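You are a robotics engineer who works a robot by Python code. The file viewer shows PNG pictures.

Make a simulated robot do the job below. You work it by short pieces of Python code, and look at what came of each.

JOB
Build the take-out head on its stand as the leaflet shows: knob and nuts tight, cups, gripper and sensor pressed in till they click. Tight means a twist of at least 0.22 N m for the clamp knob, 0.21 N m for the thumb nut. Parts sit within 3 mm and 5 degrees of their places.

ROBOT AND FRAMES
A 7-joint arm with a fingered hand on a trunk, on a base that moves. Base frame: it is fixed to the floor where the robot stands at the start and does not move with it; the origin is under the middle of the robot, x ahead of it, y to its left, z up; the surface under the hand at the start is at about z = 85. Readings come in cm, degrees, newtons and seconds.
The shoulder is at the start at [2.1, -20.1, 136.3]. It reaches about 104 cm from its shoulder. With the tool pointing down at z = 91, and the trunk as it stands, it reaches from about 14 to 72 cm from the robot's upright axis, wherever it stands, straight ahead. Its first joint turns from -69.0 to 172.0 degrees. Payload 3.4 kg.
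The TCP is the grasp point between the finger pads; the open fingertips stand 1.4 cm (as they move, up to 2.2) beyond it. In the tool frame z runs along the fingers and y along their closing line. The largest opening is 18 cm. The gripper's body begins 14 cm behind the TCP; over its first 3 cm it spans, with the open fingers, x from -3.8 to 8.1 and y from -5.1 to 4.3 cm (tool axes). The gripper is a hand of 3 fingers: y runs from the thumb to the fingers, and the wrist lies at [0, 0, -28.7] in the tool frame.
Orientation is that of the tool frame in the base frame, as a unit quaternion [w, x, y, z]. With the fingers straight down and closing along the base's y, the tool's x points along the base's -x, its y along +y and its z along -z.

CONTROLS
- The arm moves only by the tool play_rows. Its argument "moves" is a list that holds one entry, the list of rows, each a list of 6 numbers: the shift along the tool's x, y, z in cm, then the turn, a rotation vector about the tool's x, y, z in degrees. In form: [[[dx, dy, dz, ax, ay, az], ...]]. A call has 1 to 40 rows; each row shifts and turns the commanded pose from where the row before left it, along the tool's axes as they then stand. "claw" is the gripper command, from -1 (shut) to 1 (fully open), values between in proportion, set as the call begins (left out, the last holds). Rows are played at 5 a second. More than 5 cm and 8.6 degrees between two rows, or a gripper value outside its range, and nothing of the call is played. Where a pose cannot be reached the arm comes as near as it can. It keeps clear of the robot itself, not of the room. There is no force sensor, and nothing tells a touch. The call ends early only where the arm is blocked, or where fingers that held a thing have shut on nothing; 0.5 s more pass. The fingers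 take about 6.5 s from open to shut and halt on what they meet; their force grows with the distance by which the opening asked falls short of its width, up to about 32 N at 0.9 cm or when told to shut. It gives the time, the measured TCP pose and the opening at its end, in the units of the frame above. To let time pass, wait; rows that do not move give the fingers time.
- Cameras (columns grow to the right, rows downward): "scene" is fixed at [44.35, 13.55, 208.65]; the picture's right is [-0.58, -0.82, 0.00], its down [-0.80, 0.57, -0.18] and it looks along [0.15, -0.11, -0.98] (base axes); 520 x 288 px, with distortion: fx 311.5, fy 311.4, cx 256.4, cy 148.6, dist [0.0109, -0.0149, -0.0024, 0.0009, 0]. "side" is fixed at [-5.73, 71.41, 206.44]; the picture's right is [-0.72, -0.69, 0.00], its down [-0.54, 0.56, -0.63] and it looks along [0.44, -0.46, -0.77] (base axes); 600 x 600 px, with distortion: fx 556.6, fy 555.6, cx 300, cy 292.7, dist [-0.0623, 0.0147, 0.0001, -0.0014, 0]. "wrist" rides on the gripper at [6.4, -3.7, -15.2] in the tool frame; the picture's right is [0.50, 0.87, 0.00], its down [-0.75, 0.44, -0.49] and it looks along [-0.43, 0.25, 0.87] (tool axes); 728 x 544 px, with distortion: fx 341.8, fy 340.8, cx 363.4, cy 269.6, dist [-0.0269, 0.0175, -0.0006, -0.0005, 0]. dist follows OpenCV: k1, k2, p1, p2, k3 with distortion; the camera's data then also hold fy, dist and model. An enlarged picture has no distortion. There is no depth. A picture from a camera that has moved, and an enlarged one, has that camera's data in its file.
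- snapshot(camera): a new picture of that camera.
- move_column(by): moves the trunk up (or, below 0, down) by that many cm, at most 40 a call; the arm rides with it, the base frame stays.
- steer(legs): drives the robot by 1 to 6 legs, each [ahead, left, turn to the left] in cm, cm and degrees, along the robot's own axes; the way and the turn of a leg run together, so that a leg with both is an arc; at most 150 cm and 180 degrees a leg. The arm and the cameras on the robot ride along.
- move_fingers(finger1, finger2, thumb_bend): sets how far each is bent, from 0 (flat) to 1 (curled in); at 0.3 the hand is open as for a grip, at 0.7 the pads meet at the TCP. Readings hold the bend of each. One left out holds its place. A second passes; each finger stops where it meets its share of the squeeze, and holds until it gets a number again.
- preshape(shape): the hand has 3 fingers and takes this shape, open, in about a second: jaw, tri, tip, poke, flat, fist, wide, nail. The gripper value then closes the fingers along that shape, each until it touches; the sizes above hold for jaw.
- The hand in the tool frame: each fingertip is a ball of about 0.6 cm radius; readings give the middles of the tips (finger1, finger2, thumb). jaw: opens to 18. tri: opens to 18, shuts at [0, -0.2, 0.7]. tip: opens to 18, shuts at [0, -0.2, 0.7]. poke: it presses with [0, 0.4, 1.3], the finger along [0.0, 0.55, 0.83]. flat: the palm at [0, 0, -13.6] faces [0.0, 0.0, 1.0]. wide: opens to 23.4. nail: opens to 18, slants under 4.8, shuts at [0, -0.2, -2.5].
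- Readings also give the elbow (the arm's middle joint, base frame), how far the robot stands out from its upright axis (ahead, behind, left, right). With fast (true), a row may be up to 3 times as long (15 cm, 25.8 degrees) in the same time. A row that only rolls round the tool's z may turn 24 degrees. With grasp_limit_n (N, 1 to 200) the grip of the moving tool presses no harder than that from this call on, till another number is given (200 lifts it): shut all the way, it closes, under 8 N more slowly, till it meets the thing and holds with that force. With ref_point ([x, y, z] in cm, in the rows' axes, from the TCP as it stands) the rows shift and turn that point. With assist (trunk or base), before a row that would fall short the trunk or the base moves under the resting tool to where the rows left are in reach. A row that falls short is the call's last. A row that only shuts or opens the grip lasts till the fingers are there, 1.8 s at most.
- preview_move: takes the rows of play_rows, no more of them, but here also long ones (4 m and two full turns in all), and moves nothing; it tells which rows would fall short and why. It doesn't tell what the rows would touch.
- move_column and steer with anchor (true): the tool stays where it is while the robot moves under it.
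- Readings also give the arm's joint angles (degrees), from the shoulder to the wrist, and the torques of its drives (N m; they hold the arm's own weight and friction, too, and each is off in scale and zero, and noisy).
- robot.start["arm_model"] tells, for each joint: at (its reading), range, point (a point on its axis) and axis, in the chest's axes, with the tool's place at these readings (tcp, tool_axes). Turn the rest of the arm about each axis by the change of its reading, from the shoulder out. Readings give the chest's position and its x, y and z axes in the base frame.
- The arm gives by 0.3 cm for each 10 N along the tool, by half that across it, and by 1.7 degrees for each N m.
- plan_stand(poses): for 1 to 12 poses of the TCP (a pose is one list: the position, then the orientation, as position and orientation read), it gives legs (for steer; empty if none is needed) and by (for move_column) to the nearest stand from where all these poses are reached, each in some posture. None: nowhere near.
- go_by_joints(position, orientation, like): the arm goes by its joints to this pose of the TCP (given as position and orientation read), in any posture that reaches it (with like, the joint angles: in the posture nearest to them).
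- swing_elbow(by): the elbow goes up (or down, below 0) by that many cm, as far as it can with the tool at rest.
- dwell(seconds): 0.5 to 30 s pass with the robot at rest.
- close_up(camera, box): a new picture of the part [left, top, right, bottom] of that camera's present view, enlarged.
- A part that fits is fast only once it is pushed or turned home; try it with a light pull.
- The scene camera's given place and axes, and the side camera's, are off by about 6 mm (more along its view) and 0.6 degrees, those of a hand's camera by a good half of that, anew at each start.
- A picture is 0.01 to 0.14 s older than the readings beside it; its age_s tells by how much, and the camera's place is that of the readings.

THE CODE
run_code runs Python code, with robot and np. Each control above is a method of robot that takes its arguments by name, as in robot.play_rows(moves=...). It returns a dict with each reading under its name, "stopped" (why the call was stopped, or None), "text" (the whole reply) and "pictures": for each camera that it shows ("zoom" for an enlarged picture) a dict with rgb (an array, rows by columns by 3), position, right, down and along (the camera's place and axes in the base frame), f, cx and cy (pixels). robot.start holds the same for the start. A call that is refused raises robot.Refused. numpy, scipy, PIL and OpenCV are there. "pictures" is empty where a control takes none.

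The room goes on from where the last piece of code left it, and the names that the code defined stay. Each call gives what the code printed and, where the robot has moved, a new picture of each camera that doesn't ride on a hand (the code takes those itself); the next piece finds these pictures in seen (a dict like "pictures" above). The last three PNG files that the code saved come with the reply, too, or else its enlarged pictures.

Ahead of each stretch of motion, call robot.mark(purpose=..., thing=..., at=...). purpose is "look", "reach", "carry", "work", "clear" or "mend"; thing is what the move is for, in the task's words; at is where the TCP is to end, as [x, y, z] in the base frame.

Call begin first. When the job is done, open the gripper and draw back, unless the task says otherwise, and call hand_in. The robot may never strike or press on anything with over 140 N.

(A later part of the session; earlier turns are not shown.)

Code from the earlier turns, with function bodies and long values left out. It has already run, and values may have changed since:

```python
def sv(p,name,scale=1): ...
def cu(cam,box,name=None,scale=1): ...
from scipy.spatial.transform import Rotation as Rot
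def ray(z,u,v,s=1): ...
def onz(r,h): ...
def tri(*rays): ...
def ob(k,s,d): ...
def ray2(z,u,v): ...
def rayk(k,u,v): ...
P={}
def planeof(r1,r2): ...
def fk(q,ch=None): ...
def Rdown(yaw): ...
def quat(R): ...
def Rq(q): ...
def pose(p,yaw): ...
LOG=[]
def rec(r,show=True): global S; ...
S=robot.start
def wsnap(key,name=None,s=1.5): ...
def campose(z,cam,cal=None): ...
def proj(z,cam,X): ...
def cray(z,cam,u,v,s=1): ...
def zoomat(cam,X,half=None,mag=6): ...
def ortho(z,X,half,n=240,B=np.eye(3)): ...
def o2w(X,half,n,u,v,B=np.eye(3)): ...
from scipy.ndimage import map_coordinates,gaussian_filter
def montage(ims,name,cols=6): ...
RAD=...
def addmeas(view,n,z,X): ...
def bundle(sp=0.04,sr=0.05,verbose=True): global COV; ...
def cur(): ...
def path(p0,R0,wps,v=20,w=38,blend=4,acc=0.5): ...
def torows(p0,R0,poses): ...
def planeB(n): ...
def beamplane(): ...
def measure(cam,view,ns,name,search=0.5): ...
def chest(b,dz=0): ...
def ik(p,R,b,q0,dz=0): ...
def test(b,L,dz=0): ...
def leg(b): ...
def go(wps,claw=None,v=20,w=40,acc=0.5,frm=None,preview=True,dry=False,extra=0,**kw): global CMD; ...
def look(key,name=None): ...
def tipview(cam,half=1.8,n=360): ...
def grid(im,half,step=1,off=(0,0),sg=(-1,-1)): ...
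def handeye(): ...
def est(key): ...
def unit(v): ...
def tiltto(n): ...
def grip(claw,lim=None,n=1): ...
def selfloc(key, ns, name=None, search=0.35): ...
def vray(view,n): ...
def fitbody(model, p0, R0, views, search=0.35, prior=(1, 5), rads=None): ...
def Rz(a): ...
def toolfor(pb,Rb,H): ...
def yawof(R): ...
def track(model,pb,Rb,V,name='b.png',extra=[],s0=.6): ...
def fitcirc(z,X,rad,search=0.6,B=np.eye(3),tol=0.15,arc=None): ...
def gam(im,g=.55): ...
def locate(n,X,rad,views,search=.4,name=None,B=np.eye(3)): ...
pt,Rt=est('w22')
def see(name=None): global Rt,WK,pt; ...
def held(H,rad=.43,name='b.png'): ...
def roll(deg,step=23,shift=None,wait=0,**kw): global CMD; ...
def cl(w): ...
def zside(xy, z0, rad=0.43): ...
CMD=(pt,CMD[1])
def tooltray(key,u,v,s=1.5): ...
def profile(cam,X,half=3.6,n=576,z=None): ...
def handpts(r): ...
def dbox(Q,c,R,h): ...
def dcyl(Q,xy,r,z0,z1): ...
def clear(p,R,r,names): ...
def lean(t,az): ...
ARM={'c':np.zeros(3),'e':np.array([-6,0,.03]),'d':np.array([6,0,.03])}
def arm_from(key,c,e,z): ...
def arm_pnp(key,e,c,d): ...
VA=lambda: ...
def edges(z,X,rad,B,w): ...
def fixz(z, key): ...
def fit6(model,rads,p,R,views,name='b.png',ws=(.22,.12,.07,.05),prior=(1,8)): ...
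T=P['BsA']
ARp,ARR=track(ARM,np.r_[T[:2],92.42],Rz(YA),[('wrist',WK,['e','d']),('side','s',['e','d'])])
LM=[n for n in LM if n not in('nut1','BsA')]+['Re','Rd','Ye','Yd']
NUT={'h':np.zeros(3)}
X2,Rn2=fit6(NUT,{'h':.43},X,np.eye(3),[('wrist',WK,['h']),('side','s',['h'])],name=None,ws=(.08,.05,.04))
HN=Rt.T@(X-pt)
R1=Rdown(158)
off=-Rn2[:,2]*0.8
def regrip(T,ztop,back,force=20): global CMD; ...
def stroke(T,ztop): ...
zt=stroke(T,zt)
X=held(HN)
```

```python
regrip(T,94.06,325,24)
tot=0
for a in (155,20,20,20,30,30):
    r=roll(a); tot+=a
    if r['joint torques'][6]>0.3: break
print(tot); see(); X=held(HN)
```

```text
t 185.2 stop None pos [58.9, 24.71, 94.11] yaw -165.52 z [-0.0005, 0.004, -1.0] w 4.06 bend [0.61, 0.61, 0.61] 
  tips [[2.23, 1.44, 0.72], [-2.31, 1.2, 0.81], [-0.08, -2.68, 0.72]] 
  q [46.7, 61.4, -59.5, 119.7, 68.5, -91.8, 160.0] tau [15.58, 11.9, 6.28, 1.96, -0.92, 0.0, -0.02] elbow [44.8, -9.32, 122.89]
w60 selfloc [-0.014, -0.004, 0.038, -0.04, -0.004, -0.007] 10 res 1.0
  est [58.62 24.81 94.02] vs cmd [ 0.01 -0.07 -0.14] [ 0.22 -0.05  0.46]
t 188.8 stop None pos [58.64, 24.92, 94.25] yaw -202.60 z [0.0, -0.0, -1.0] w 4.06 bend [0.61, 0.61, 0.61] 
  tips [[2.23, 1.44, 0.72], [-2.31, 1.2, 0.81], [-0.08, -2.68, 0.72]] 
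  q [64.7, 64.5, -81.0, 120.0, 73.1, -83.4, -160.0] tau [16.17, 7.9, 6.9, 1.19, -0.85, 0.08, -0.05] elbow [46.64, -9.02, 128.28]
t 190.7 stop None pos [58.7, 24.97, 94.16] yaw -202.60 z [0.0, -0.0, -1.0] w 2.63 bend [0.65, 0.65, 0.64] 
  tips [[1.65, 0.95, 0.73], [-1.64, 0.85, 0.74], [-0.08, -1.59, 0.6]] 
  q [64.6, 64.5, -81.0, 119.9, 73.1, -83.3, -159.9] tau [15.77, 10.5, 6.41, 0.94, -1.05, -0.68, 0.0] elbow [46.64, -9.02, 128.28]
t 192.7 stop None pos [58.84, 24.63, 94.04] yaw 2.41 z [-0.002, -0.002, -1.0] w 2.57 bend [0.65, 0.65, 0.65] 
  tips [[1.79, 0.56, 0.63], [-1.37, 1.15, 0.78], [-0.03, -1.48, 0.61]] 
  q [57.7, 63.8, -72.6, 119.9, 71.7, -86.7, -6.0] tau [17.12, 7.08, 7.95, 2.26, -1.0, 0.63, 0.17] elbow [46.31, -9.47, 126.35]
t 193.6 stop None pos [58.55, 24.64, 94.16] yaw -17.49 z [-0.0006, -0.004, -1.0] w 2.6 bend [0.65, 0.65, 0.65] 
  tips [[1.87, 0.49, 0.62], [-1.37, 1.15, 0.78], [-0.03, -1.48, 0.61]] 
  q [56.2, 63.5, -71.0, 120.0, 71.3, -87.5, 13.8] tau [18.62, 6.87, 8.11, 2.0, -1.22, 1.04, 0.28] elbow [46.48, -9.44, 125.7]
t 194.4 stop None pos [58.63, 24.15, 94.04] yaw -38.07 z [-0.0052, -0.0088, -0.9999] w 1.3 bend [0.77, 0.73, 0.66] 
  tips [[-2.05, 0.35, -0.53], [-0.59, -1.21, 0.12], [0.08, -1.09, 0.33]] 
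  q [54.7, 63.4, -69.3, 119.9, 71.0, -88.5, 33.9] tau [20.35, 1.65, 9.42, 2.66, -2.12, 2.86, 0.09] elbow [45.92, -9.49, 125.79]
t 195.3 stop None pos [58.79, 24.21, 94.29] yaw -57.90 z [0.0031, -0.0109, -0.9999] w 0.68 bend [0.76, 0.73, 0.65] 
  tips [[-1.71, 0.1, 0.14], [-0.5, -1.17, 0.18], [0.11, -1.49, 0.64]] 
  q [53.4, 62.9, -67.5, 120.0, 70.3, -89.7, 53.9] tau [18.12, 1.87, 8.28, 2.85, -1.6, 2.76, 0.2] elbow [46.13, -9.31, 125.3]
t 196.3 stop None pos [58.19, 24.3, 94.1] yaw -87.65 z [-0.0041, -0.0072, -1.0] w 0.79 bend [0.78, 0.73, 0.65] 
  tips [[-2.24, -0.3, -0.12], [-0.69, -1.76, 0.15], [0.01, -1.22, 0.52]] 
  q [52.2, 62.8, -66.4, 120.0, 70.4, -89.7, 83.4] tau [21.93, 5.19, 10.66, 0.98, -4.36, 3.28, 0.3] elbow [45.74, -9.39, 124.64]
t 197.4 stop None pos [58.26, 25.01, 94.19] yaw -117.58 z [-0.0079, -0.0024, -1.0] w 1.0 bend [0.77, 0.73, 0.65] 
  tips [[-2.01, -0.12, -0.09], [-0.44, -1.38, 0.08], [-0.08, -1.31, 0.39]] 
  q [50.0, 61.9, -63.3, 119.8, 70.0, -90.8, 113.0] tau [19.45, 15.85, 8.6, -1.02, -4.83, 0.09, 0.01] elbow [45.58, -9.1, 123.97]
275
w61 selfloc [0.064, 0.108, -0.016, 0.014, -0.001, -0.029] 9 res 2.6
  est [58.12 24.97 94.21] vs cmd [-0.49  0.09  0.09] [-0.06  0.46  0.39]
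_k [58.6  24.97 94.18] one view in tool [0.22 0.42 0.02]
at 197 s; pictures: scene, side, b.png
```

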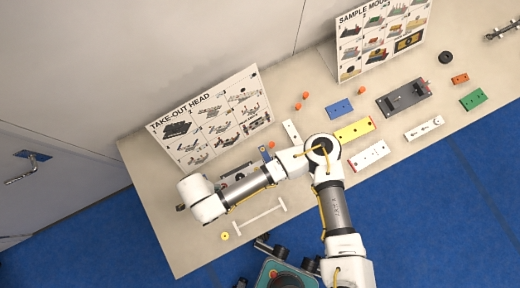

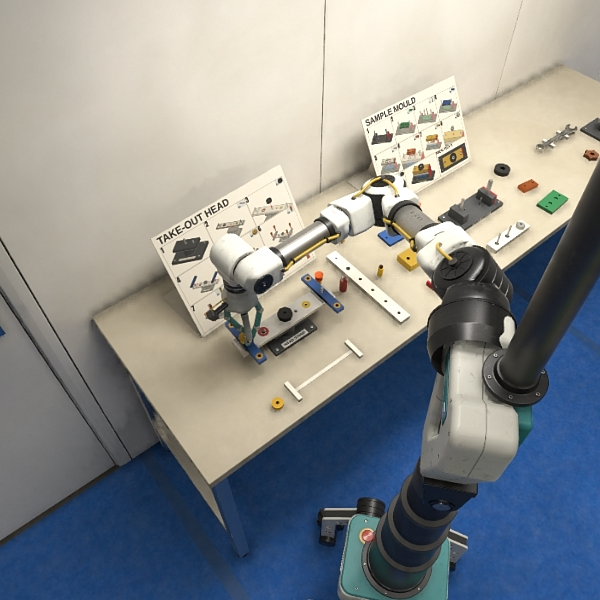

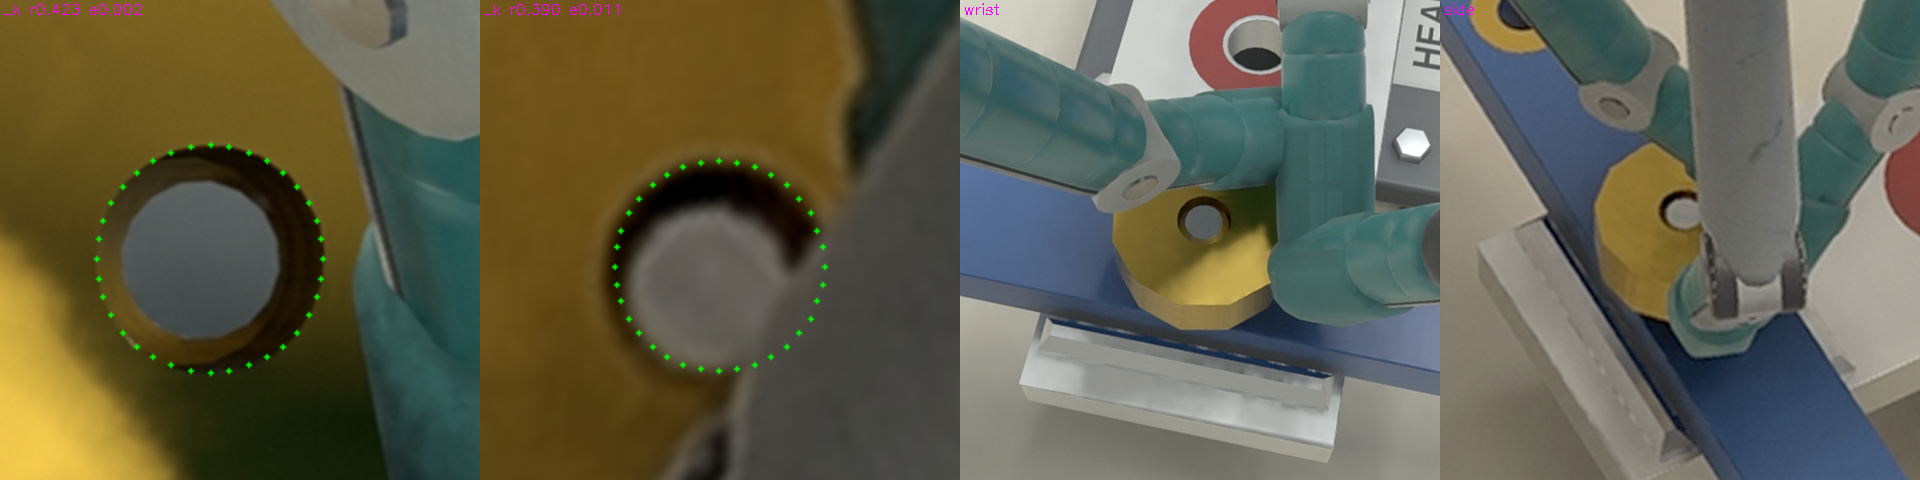

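```python
robot.mark(purpose='mend',thing='thumb nut',at=np.r_[T[:2],94.0].tolist())
grip(cl(4.2),n=4); see()
X=held(Rt.T@(np.r_[T[:2],93.98]-pt),name='a.png')
ARp,ARR=track(ARM,ARp,ARR,[('wrist',WK,['e','d']),('side','s',['e','d'])])
def polyang(X,n=12,R=1.5,cam='wrist'):
    z=fixz(zoomat(cam,X,R*1.5),WK); f=gaussian_filter(z['rgb'].astype(np.float32),(1,1,0)); th=np.radians(np.arange(0,360,2.)); best=[]
    for a in np.arange(0,360/n,.25):
        r=R*np.cos(np.pi/n)/np.cos((th-np.radians(a))%(2*np.pi/n)-np.pi/n); sc=0
        for k in(.99,1,1.01):
            c=[]
            for d in(-.015,.015):
                uv=proj(z,cam,X+np.c_[(r*k+d)*np.cos(th),(r*k+d)*np.sin(th),0*th]); c.append(np.stack([map_coordinates(f[...,j],[uv[:,1],uv[:,0]],order=1) for j in range(3)],-1))
            sc=max(sc,np.minimum(np.linalg.norm(c[0]-c[1],axis=1),80).mean())
        best.append((sc,a))
    print('corner angle',max(best),min(best)[0]); return max(best)[1]
a0=polyang(X)
```

```text
t 199.0 stop None pos [58.7, 24.89, 94.09] yaw -117.74 z [-0.0027, 0.0007, -1.0] w 4.13 bend [0.6, 0.61, 0.61] 
  tips [[2.37, 1.43, 0.64], [-2.49, 1.28, 0.78], [0.0, -2.74, 0.78]] 
  q [50.0, 62.0, -63.2, 119.7, 69.6, -90.5, 112.8] tau [15.98, 12.22, 6.56, 2.16, -0.88, -0.04, -0.04] elbow [45.52, -9.29, 123.93]
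w62 selfloc [0.059, 0.017, 0.111, 0.118, -0.061, 0.05] 10 res 2.4
  est [58.68 24.92 94.12] vs cmd [0.07 0.04 0.  ] [0.15 0.06 0.3 ]
_k [58.59 24.87 93.97] one view in tool [-0.09 -0.05  0.15]
rejected w62 _e 0.9108665423857734 0.01009365111497621
body shift [0.0, 0.0, 0.0, 0.0, 0.003, -0.004] res 0.7
pose [58.59 24.82 92.35] yaw -7.74 n [-0.005, 0.0007, 1.0]
corner angle (np.float32(75.359116), np.float64(19.5)) 33.70095
at 199 s; pictures: scene, side, a.png, b.png
```

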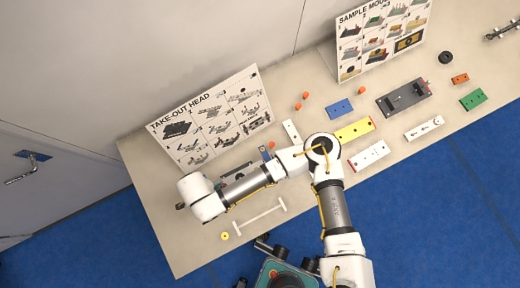

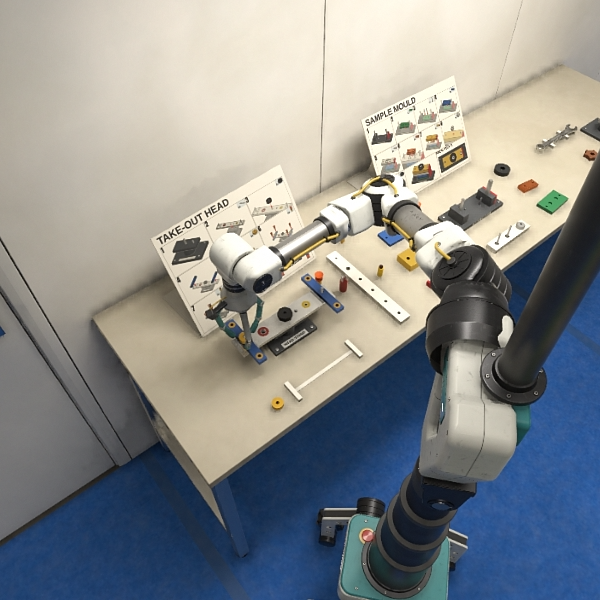

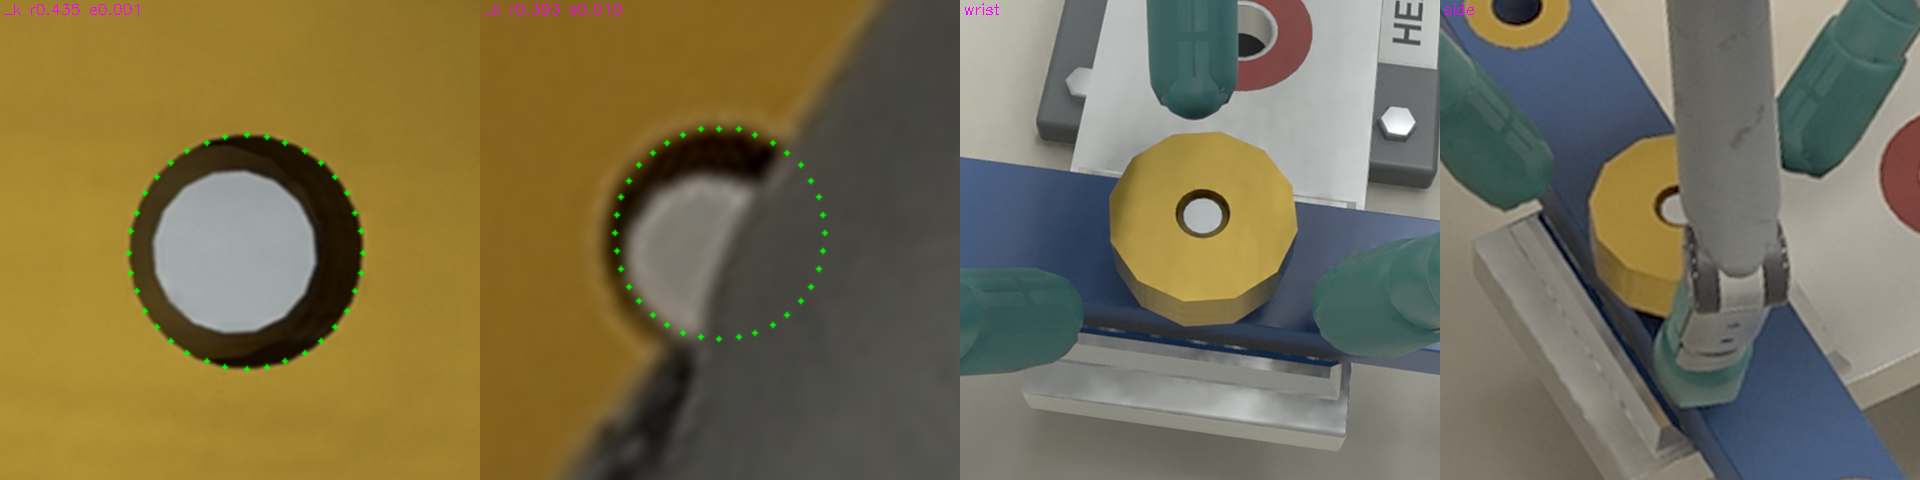

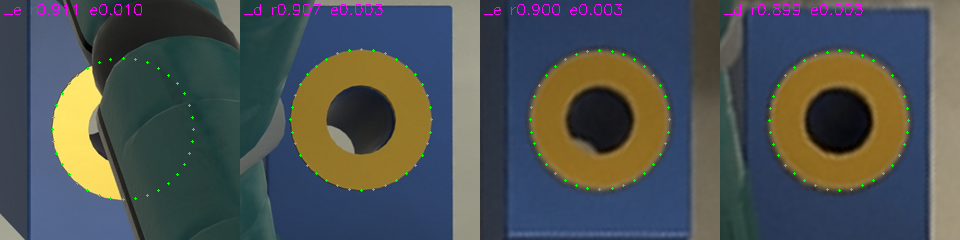

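```python
go([(np.r_[T[:2],94.0],CMD[1])],frm=(pt,CMD[1]),v=1,acc=.1,claw=cl(1.6),grasp_limit_n=200,extra=5)
robot.mark(purpose='work',thing='thumb nut',at=np.r_[T[:2],94.0].tolist())
roll(12,step=6)
see(); X=held(Rt.T@(np.r_[T[:2],93.97]-pt),name='a.png'); polyang(X)
```

```text
t 201.2 stop None pos [58.59, 24.98, 94.0] yaw -117.58 z [0.0017, 0.001, -1.0] w 2.53 bend [0.65, 0.65, 0.64] 
  tips [[1.52, 0.93, 0.62], [-1.44, 1.03, 0.73], [-0.01, -1.61, 0.66]] 
  q [49.8, 62.1, -63.3, 119.9, 69.4, -90.3, 112.9] tau [15.46, 14.84, 6.41, 1.05, -1.39, -0.33, -0.03] elbow [45.37, -9.42, 124.01]
  err [-0.02  0.1   0.  ] [ 0.06 -0.1   0.42]
t 202.2 stop None pos [58.59, 24.71, 93.99] yaw -129.59 z [-0.0027, 0.001, -1.0] w 2.52 bend [0.65, 0.66, 0.64] 
  tips [[1.81, 0.57, 0.57], [-1.13, 1.15, 0.59], [0.03, -1.71, 0.55]] 
  q [50.2, 62.3, -63.8, 119.9, 69.7, -90.2, 124.8] tau [17.05, 12.15, 7.36, 1.05, -1.88, 0.12, 0.21] elbow [45.49, -9.28, 124.12]
w63 selfloc [0.027, 0.078, -0.156, -0.037, 0.003, 0.045] 8 res 2.6
  est [58.47 24.83 94.05] vs cmd [-0.15 -0.05  0.05] [0.07 0.15 0.52]
_k [58.6  24.89 93.97] one view in tool [0.13 0.07 0.08]
corner angle (np.float32(47.337955), np.float64(19.25)) 23.51352
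at 202 s; pictures: scene, side, a.png
```

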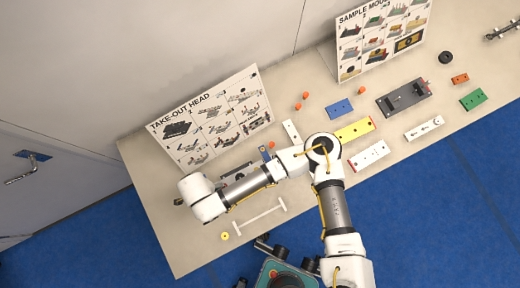

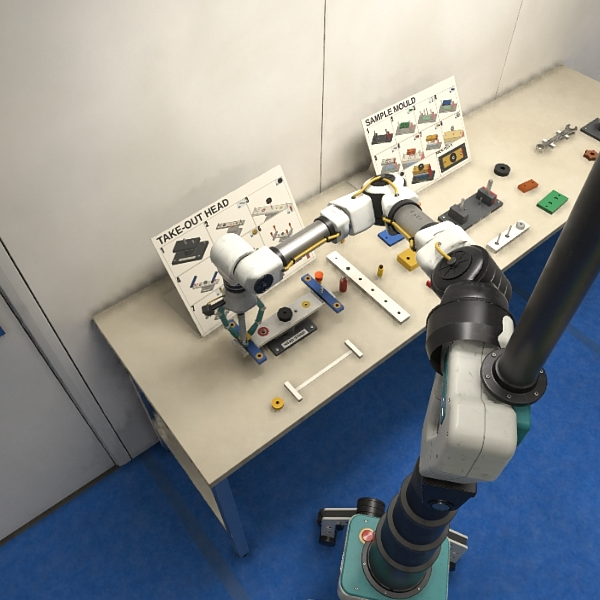

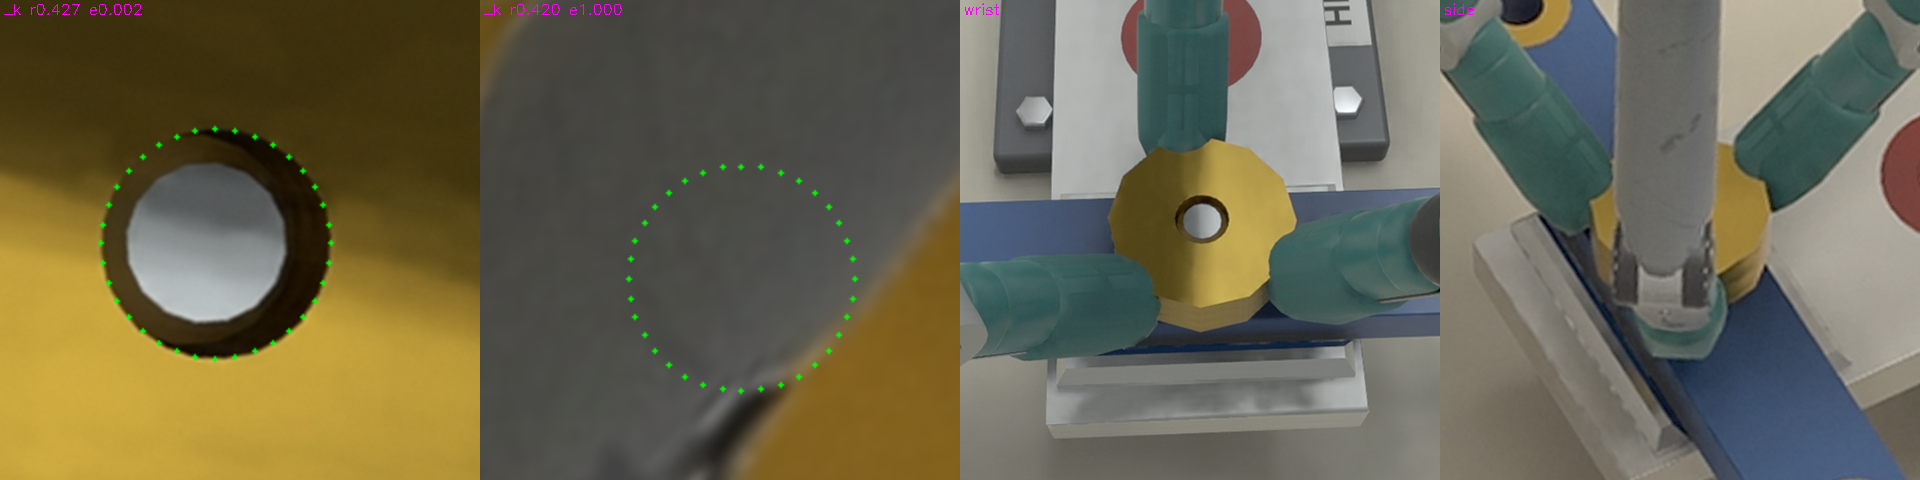

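```python
roll(7,step=4)
see(); X=held(Rt.T@(np.r_[T[:2],93.97]-pt),name='a.png'); polyang(X)
t7=[l['joint torques'][6] for l in LOG if l['width']>4 and l['bend'][1]<.615]; print(np.mean(t7),np.std(t7))
```

```text
t 203.1 stop None pos [58.59, 24.73, 94.0] yaw -136.10 z [0.0015, -0.0037, -1.0] w 2.54 bend [0.65, 0.66, 0.64] 
  tips [[1.81, 0.57, 0.57], [-1.13, 1.15, 0.59], [0.03, -1.71, 0.55]] 
  q [49.7, 62.1, -63.2, 120.0, 69.3, -90.6, 131.5] tau [16.6, 12.93, 7.41, 1.37, -1.96, -0.01, 0.57] elbow [45.53, -8.86, 123.96]
w64 selfloc [-0.004, 0.023, 0.025, 0.032, -0.033, -0.033] 10 res 1.6
  est [58.45 24.85 94.06] vs cmd [-0.16 -0.03  0.06] [-0.1  -0.11  0.94]
_k [58.59 24.88 93.96] [0.006403552219652026, 0.006403552219653616] in tool [0.13 0.07 0.1 ]
corner angle (np.float32(47.96617), np.float64(15.0)) 24.637136
-0.01685714285714286 0.04026848669130941
at 203 s; pictures: scene, side, a.png
```

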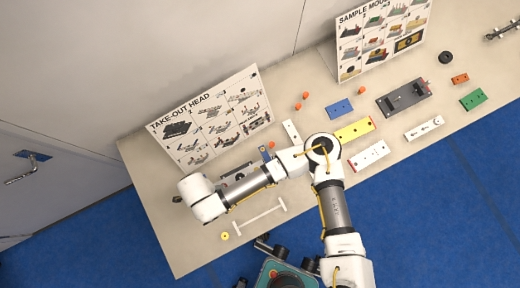

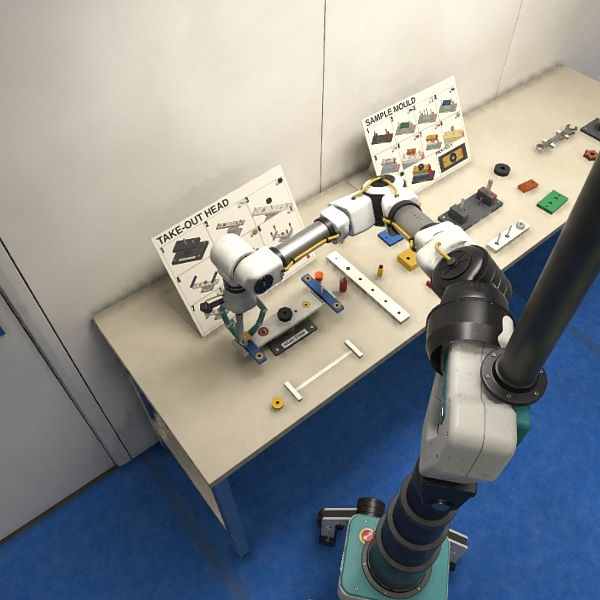

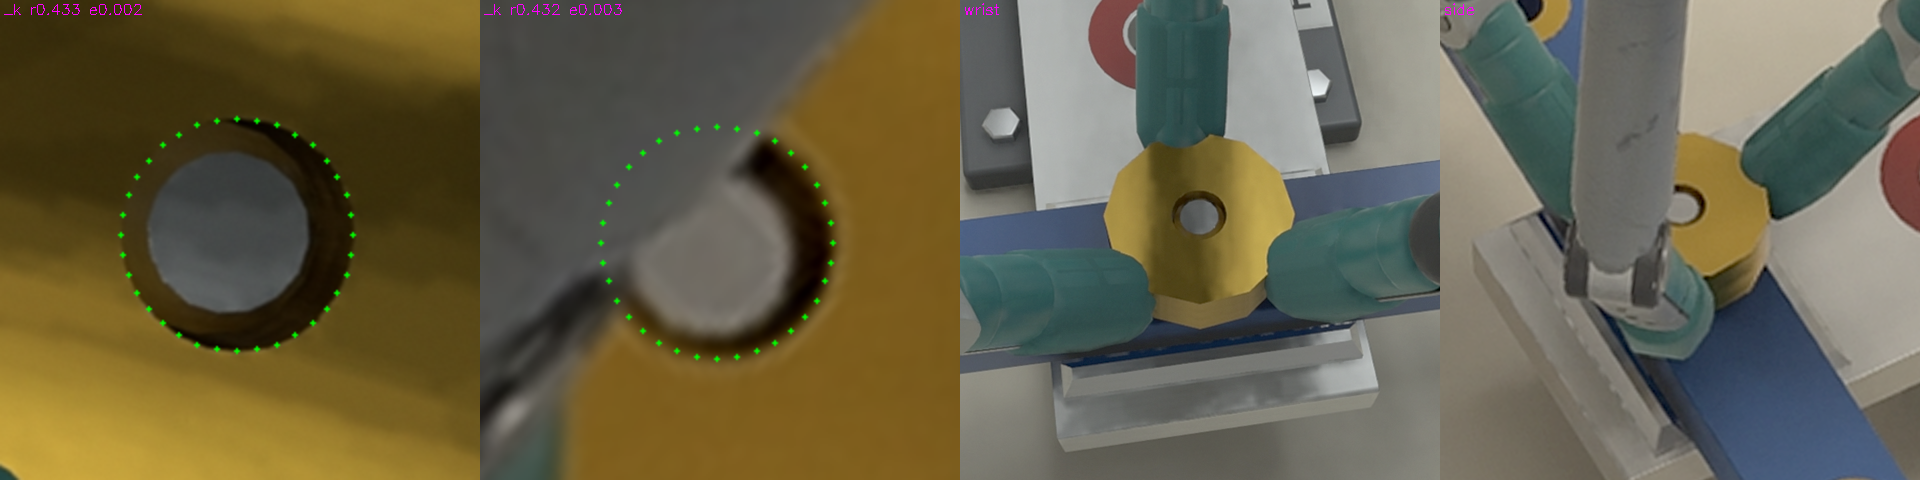

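```python
def pathclear(wps,r,names,frm=None,v=20,acc=.4,w=40):
    p0,R0=frm or (pt,Rt); L=[(p0,R0)]+path(p0,R0,wps,v,w,acc=acc); out={}
    for (a,A),(b,B) in zip(L,L[1:]):
        for s in(.33,.66,1):
            c=clear(a+(b-a)*s,Rot.from_rotvec(s*Rot.from_matrix(B@A.T).as_rotvec()).as_matrix()@A,r,names)
            for n in c: out[n]=min(out.get(n,99),c[n])
    print('clear',{n:c for n,c in out.items() if c<3}); return min(out.values())
robot.mark(purpose='clear',thing='thumb nut',at=(pt+[0,0,3]).tolist())
grip(cl(4.4),n=3); see()
X,ims=locate('_n',P['nut2'],.43,[('scene','c'),('side','s')])
pn=P['nut2']+[0,0,.08]; Rn=Rdown(-10)
robot.mark(purpose='reach',thing='second thumb nut',at=pn.tolist())
W=[(pt+[0,0,2.8],Rdown(-116)),([47,30,96],Rdown(-60)),(pn+[0,0,5],Rdown(-25)),(pn+[0,0,2.3],Rn)]
pathclear(W,2.8,['beam','armR','nutR','knob'])
go(W,frm=(pt,Rt),acc=.4,w=42)
see('a.png'); X,ims=locate('_n',P['nut2'],.43,[('wrist',WK),('side','s')],name='c.png')
```

```text
t 204.6 stop None pos [58.63, 24.92, 93.99] yaw -136.82 z [0.0041, -0.0048, -1.0] w 4.46 bend [0.6, 0.6, 0.6] 
  tips [[2.45, 1.36, 0.7], [-2.35, 1.29, 0.72], [0.06, -2.85, 0.67]] 
  q [49.7, 62.0, -63.1, 119.9, 69.2, -90.8, 132.0] tau [15.24, 11.56, 6.36, 1.94, -0.97, 0.01, 0.03] elbow [45.53, -8.86, 123.96]
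w65 selfloc [0.094, 0.032, -0.026, 0.013, -0.098, -0.04] 11 res 3.7
  est [58.58 24.82 94.07] vs cmd [-0.03 -0.06  0.07] [-0.19 -0.15  0.28]
_n [42.62 29.63 86.8 ] [0.0029968770526891102, 0.0029968770526908896]
clear {'beam': 1.13, 'armR': 0.38, 'nutR': 0.58}
t 208.8 stop None pos [42.72, 29.62, 89.26] yaw -9.87 z [0.0003, 0.004, -1.0] w 4.46 bend [0.6, 0.6, 0.6] 
  tips [[2.45, 1.36, 0.7], [-2.35, 1.29, 0.72], [0.06, -2.85, 0.67]] 
  q [49.3, 56.8, -80.9, 136.4, 56.2, -88.4, 30.2] tau [13.67, 8.64, 5.31, 3.08, -0.98, -0.07, 0.06] elbow [45.82, -6.81, 120.94]
  err [ 0.1  -0.02  0.05] [ 0.23 -0.02  0.13]
w66 selfloc [0.108, -0.038, 0.025, 0.008, 0.031, 0.082] 2 res 1.8
  est [42.65 29.66 89.35] vs cmd [0.04 0.02 0.14] [ 0.12 -0.07  0.05]
rejected s _n 0.38098746590412313 1
rejected s _n 0.4672373500804834 1
_n [42.61 29.63 86.83] one view
at 209 s; pictures: scene, side, a.png, c.png
```

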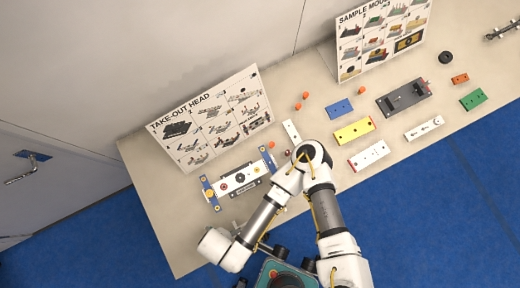

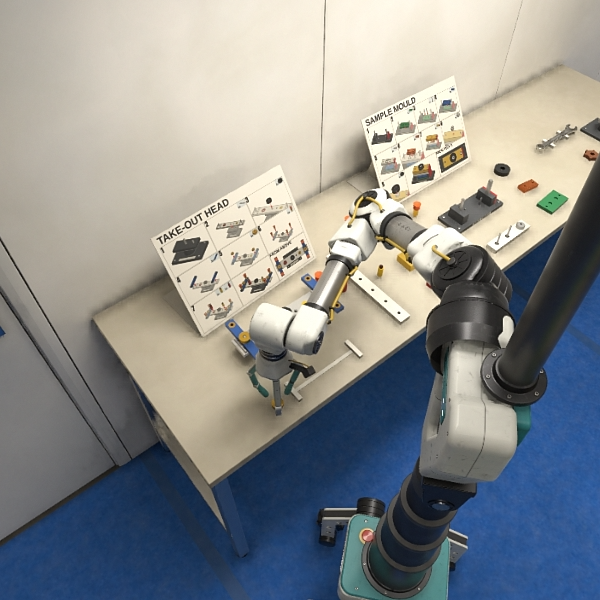

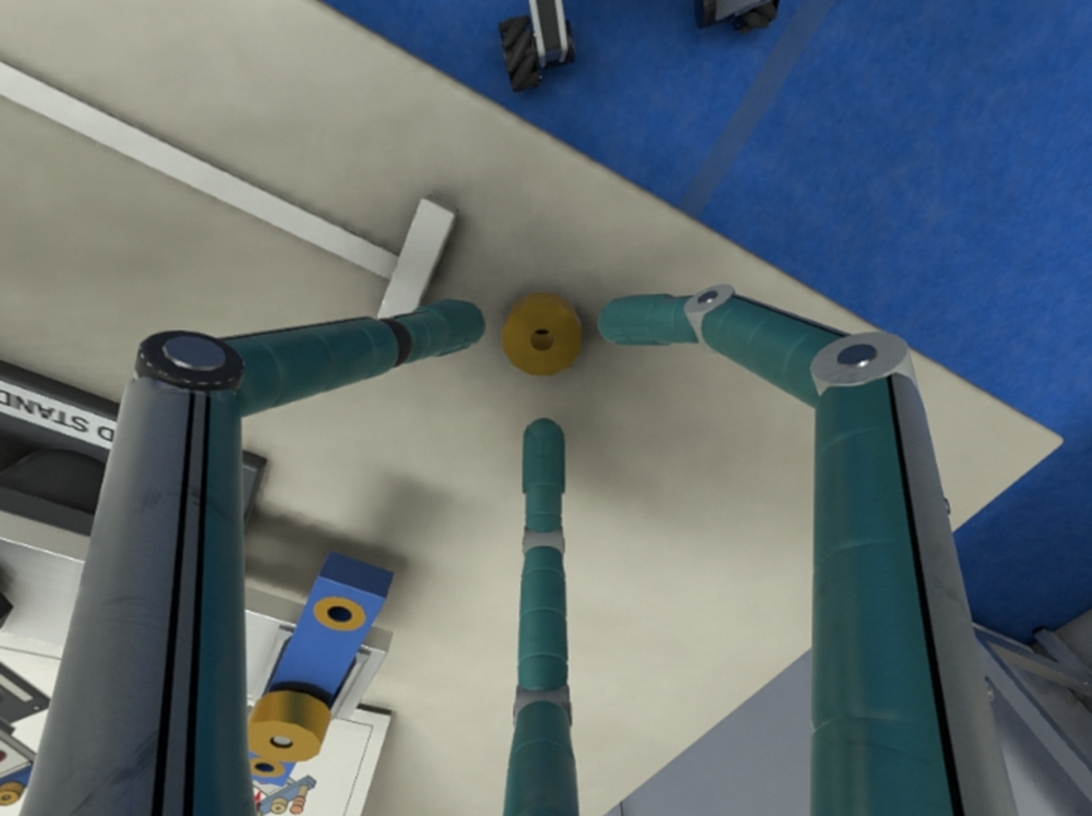

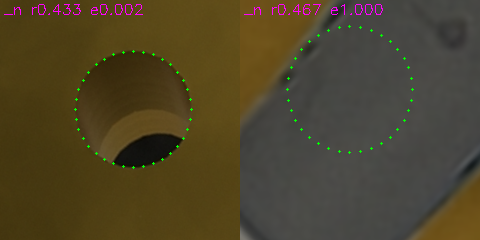

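```python
LM=[n for n in LM if n not in('nut2','BsB')]; P['NR']=np.r_[P['BsA'][:2],93.97]; RAD['NR']=.43; LM.append('NR')
T,ims=locate('_s',P['BsB'],.3,[('scene','c'),('side','s')],.2); print(P['BsB']); T=P['BsB']
Rn=Rdown(5)
go([(P['nut2']+[0,0,.02],Rn)],frm=(pt,Rt),v=4,acc=.3)
grip(cl(1.6),16,n=3)
see(); X=held(Rt.T@(P['nut2']-pt),name='a.png'); HN=Rt.T@(X-pt)
assert np.linalg.norm(HN)<.35 and 2.2<S['width']<3.1
R1=Rdown(128); p1=T+[0,0,2.1]-R1@HN
robot.mark(purpose='carry',thing='second thumb nut',at=(p1-[0,0,1.6]).tolist())
W=[(pt+[1,0,5],Rdown(20)),([47.5,28.5,96.8],Rdown(42)),([55,14,97.5],Rdown(85)),(p1+[0,0,1.5],Rdown(124)),(p1,R1)]
pathclear(W,1.8,['beam','armR','nutR','knob','armY'])
go(W,frm=(pt,Rt),v=[13,18,18,18,4],acc=.4,w=42)
see(); X=held(HN); print('to stud',T-X)
X2,Rn2=fit6(NUT,{'h':.43},X,np.eye(3),[('wrist',WK,['h']),('side','s',['h'])],name=None,ws=(.08,.05,.04))
```

```text
rejected s _s 0.3343890486358254 1
rejected s _s 0.2981744937867131 1
_s [55.32  0.09 93.92] one view
[55.3   0.1  93.92]
t 210.3 stop None pos [42.67, 29.67, 86.81] yaw 4.93 z [-0.0061, 0.0017, -1.0] w 4.46 bend [0.6, 0.6, 0.6] 
  tips [[2.45, 1.36, 0.7], [-2.35, 1.29, 0.72], [0.06, -2.85, 0.67]] 
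  q [49.8, 56.3, -85.1, 134.1, 53.9, -84.9, 15.5] tau [13.78, 9.63, 5.05, 3.05, -0.89, 0.02, -0.01] elbow [45.89, -6.35, 120.65]
  err [ 0.05  0.03 -0.04] [ 0.1   0.35 -0.07]
t 211.4 stop None pos [42.68, 29.66, 86.79] yaw 4.93 z [-0.0062, 0.0037, -1.0] w 2.98 bend [0.66, 0.64, 0.63] 
  tips [[1.5, 0.89, 0.61], [-1.56, 1.16, 0.71], [0.0, -1.93, 0.53]] 
  q [49.8, 56.3, -85.2, 134.1, 53.9, -84.8, 15.5] tau [13.12, 8.38, 5.13, 3.31, -0.92, 0.02, -0.04] elbow [45.67, -6.39, 120.95]
w67 selfloc [0.0, 0.0, 0.0, 0.0, 0.0, 0.0] 0 res 0.0
  est [42.5  29.59 86.75] vs cmd [-0.11 -0.05 -0.1 ] [ 0.14  0.3  -0.13]
_k [42.7  29.6  86.76] [0.034150235017007154, 0.034150235016998286] in tool [-0.19 -0.01 -0.01]
clear {'beam': 2.99, 'knob': 2.73, 'armY': 2.22}
t 216.3 stop None pos [55.71, 0.14, 96.01] yaw -231.80 z [-0.0009, 0.0027, -1.0] w 3.03 bend [0.65, 0.65, 0.63] 
  tips [[1.5, 0.89, 0.61], [-1.61, 1.07, 0.56], [0.0, -1.93, 0.53]] 
  q [60.6, 100.5, -83.9, 130.1, 78.3, -69.0, -154.2] tau [5.06, 13.11, 5.99, 0.73, -0.97, 0.1, 0.05] elbow [31.86, -24.15, 138.39]
  err [0.3 0.2 0. ] [0.15 0.05 0.2 ]
w68 selfloc [-0.001, 0.062, 0.001, -0.01, 0.016, 0.019] 8 res 1.6
  est [55.52  0.16 96.04] vs cmd [0.1  0.22 0.03] [ 0.16 -0.16  0.19]
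_k [55.51  0.31 96.21] [0.002399288087471199, 0.0023992880874651006] in tool [-0.12 -0.09 -0.18]
to stud [-0.21 -0.21 -2.29]
fit6 [55.51  0.31 96.21] yaw -0.23 n [0.0041, -0.0247, 0.9997] med 0.22 [('h', 60), ('h', 60)]
at 216 s; pictures: scene, side, a.png, b.png
```

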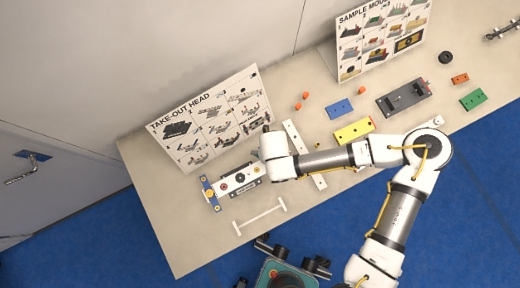

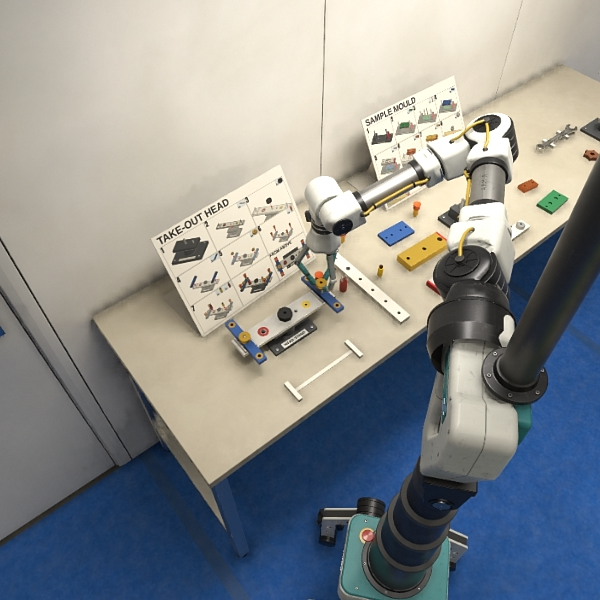

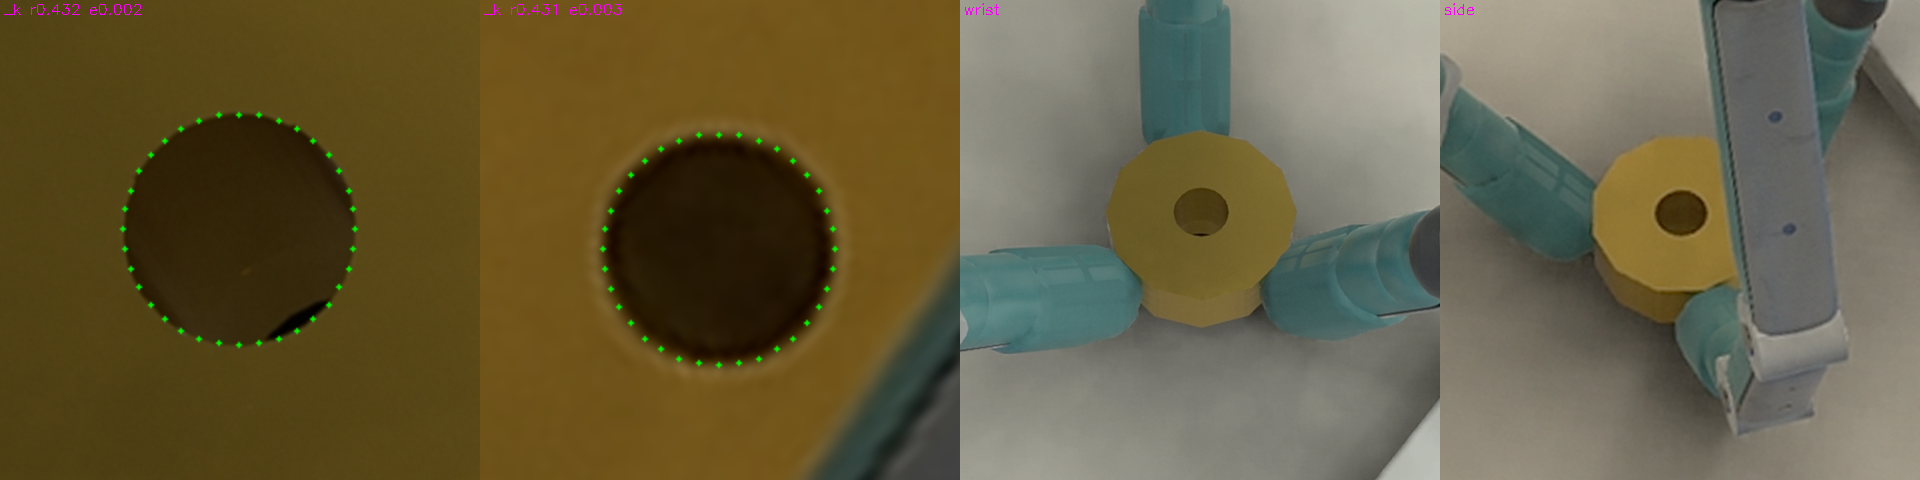

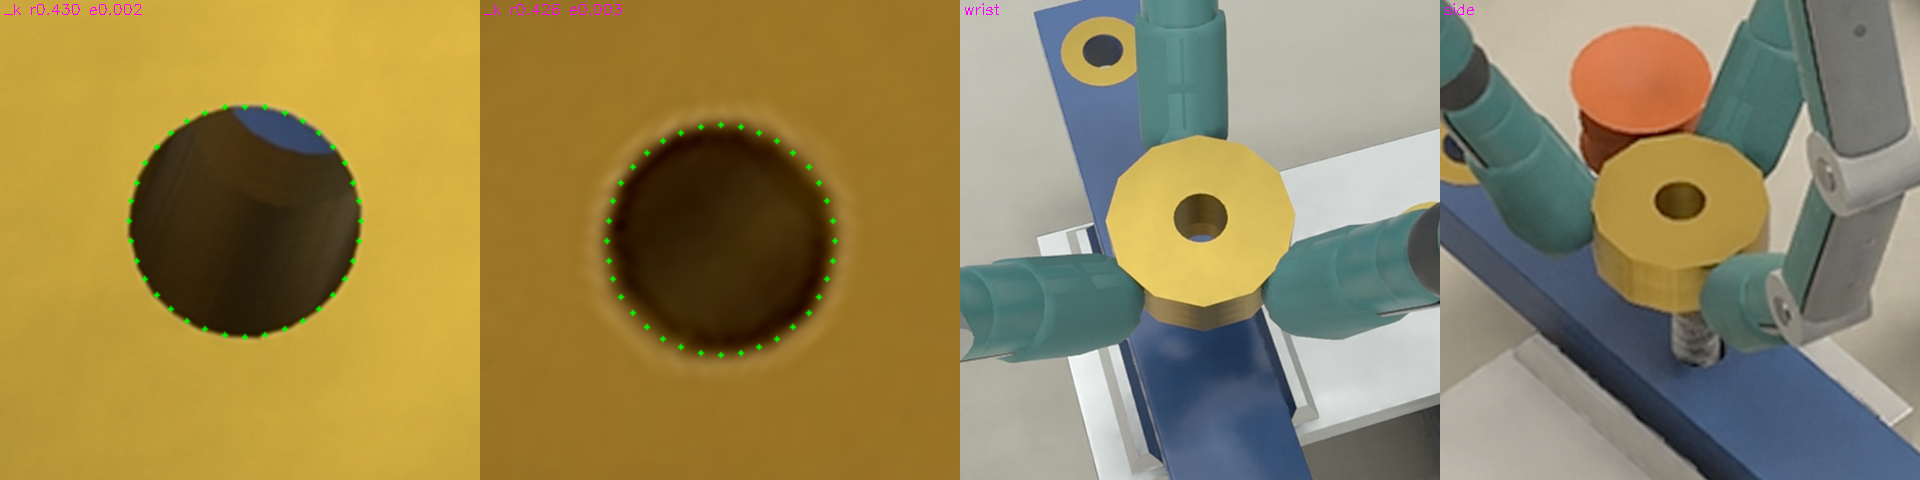

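```python
HN=Rt.T@(X-pt); R1=Rdown(134)
go([(np.r_[T[:2],X[2]-.4]+[0,-.03,0]-Rdown(130)@HN,Rdown(130)),(np.r_[T[:2],94.27]-R1@HN,R1)],frm=(pt,Rt),v=[1,1.5],acc=.15)
see(); X=held(HN,name='a.png'); zt=zside(T,X[2])
assert abs(zt-94.38)<.08
robot.mark(purpose='work',thing='second thumb nut',at=np.r_[T[:2],94.0].tolist())
sh=np.r_[(T-pt)[:2]*.8,-.1]
roll(min(325,163-S['joint angles'][6]),shift=sh)
see(); X=held(HN); zt=zside(T,X[2])
```

```text
t 218.7 stop None pos [55.4, -0.08, 94.11] yaw -226.16 z [-0.0045, -0.0003, -1.0] w 3.09 bend [0.66, 0.65, 0.63] 
  tips [[1.5, 0.89, 0.61], [-1.76, 0.87, 0.59], [0.0, -1.93, 0.53]] 
  q [58.7, 99.5, -85.2, 129.1, 76.5, -66.9, -159.4] tau [4.77, 14.1, 5.35, 0.1, -0.71, 0.0, -0.07] elbow [32.0, -24.61, 138.33]
  err [ 0.07 -0.03  0.02] [-0.02  0.26 -0.16]
w69 selfloc [-0.009, -0.144, -0.051, 0.008, 0.107, 0.12] 5 res 3.7
  est [55.32 -0.08 94.18] vs cmd [-0.01 -0.03  0.09] [-0.15  0.21 -0.13]
_k [55.29  0.11 94.39] [0.005462795860910783, 0.005462795860917301] in tool [-0.16 -0.11 -0.21]
height 94.377 0.006
t 222.4 stop None pos [55.57, 0.06, 94.08] yaw -188.49 z [0.0021, 0.0018, -1.0] w 3.09 bend [0.66, 0.65, 0.63] 
  tips [[1.5, 0.89, 0.61], [-1.66, 1.0, 0.61], [0.01, -1.79, 0.51]] 
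  q [66.4, 99.3, -92.6, 129.1, 75.4, -67.5, 163.1] tau [3.71, 11.09, 4.91, 1.47, 0.09, -0.19, 0.04] elbow [32.06, -24.38, 137.26]
w70 selfloc [0.065, -0.017, 0.011, -0.013, -0.022, -0.064] 10 res 4.2
  est [55.42  0.04 94.06] vs cmd [ 0.11 -0.06  0.07] [ 0.13 -0.1  -0.09]
_k [55.28  0.1  94.26] [0.0016429863163536138, 0.0016429863163527798] in tool [-0.15 -0.04 -0.2 ]
height 94.245 0.01
at 222 s; pictures: scene, side, a.png, b.png
```

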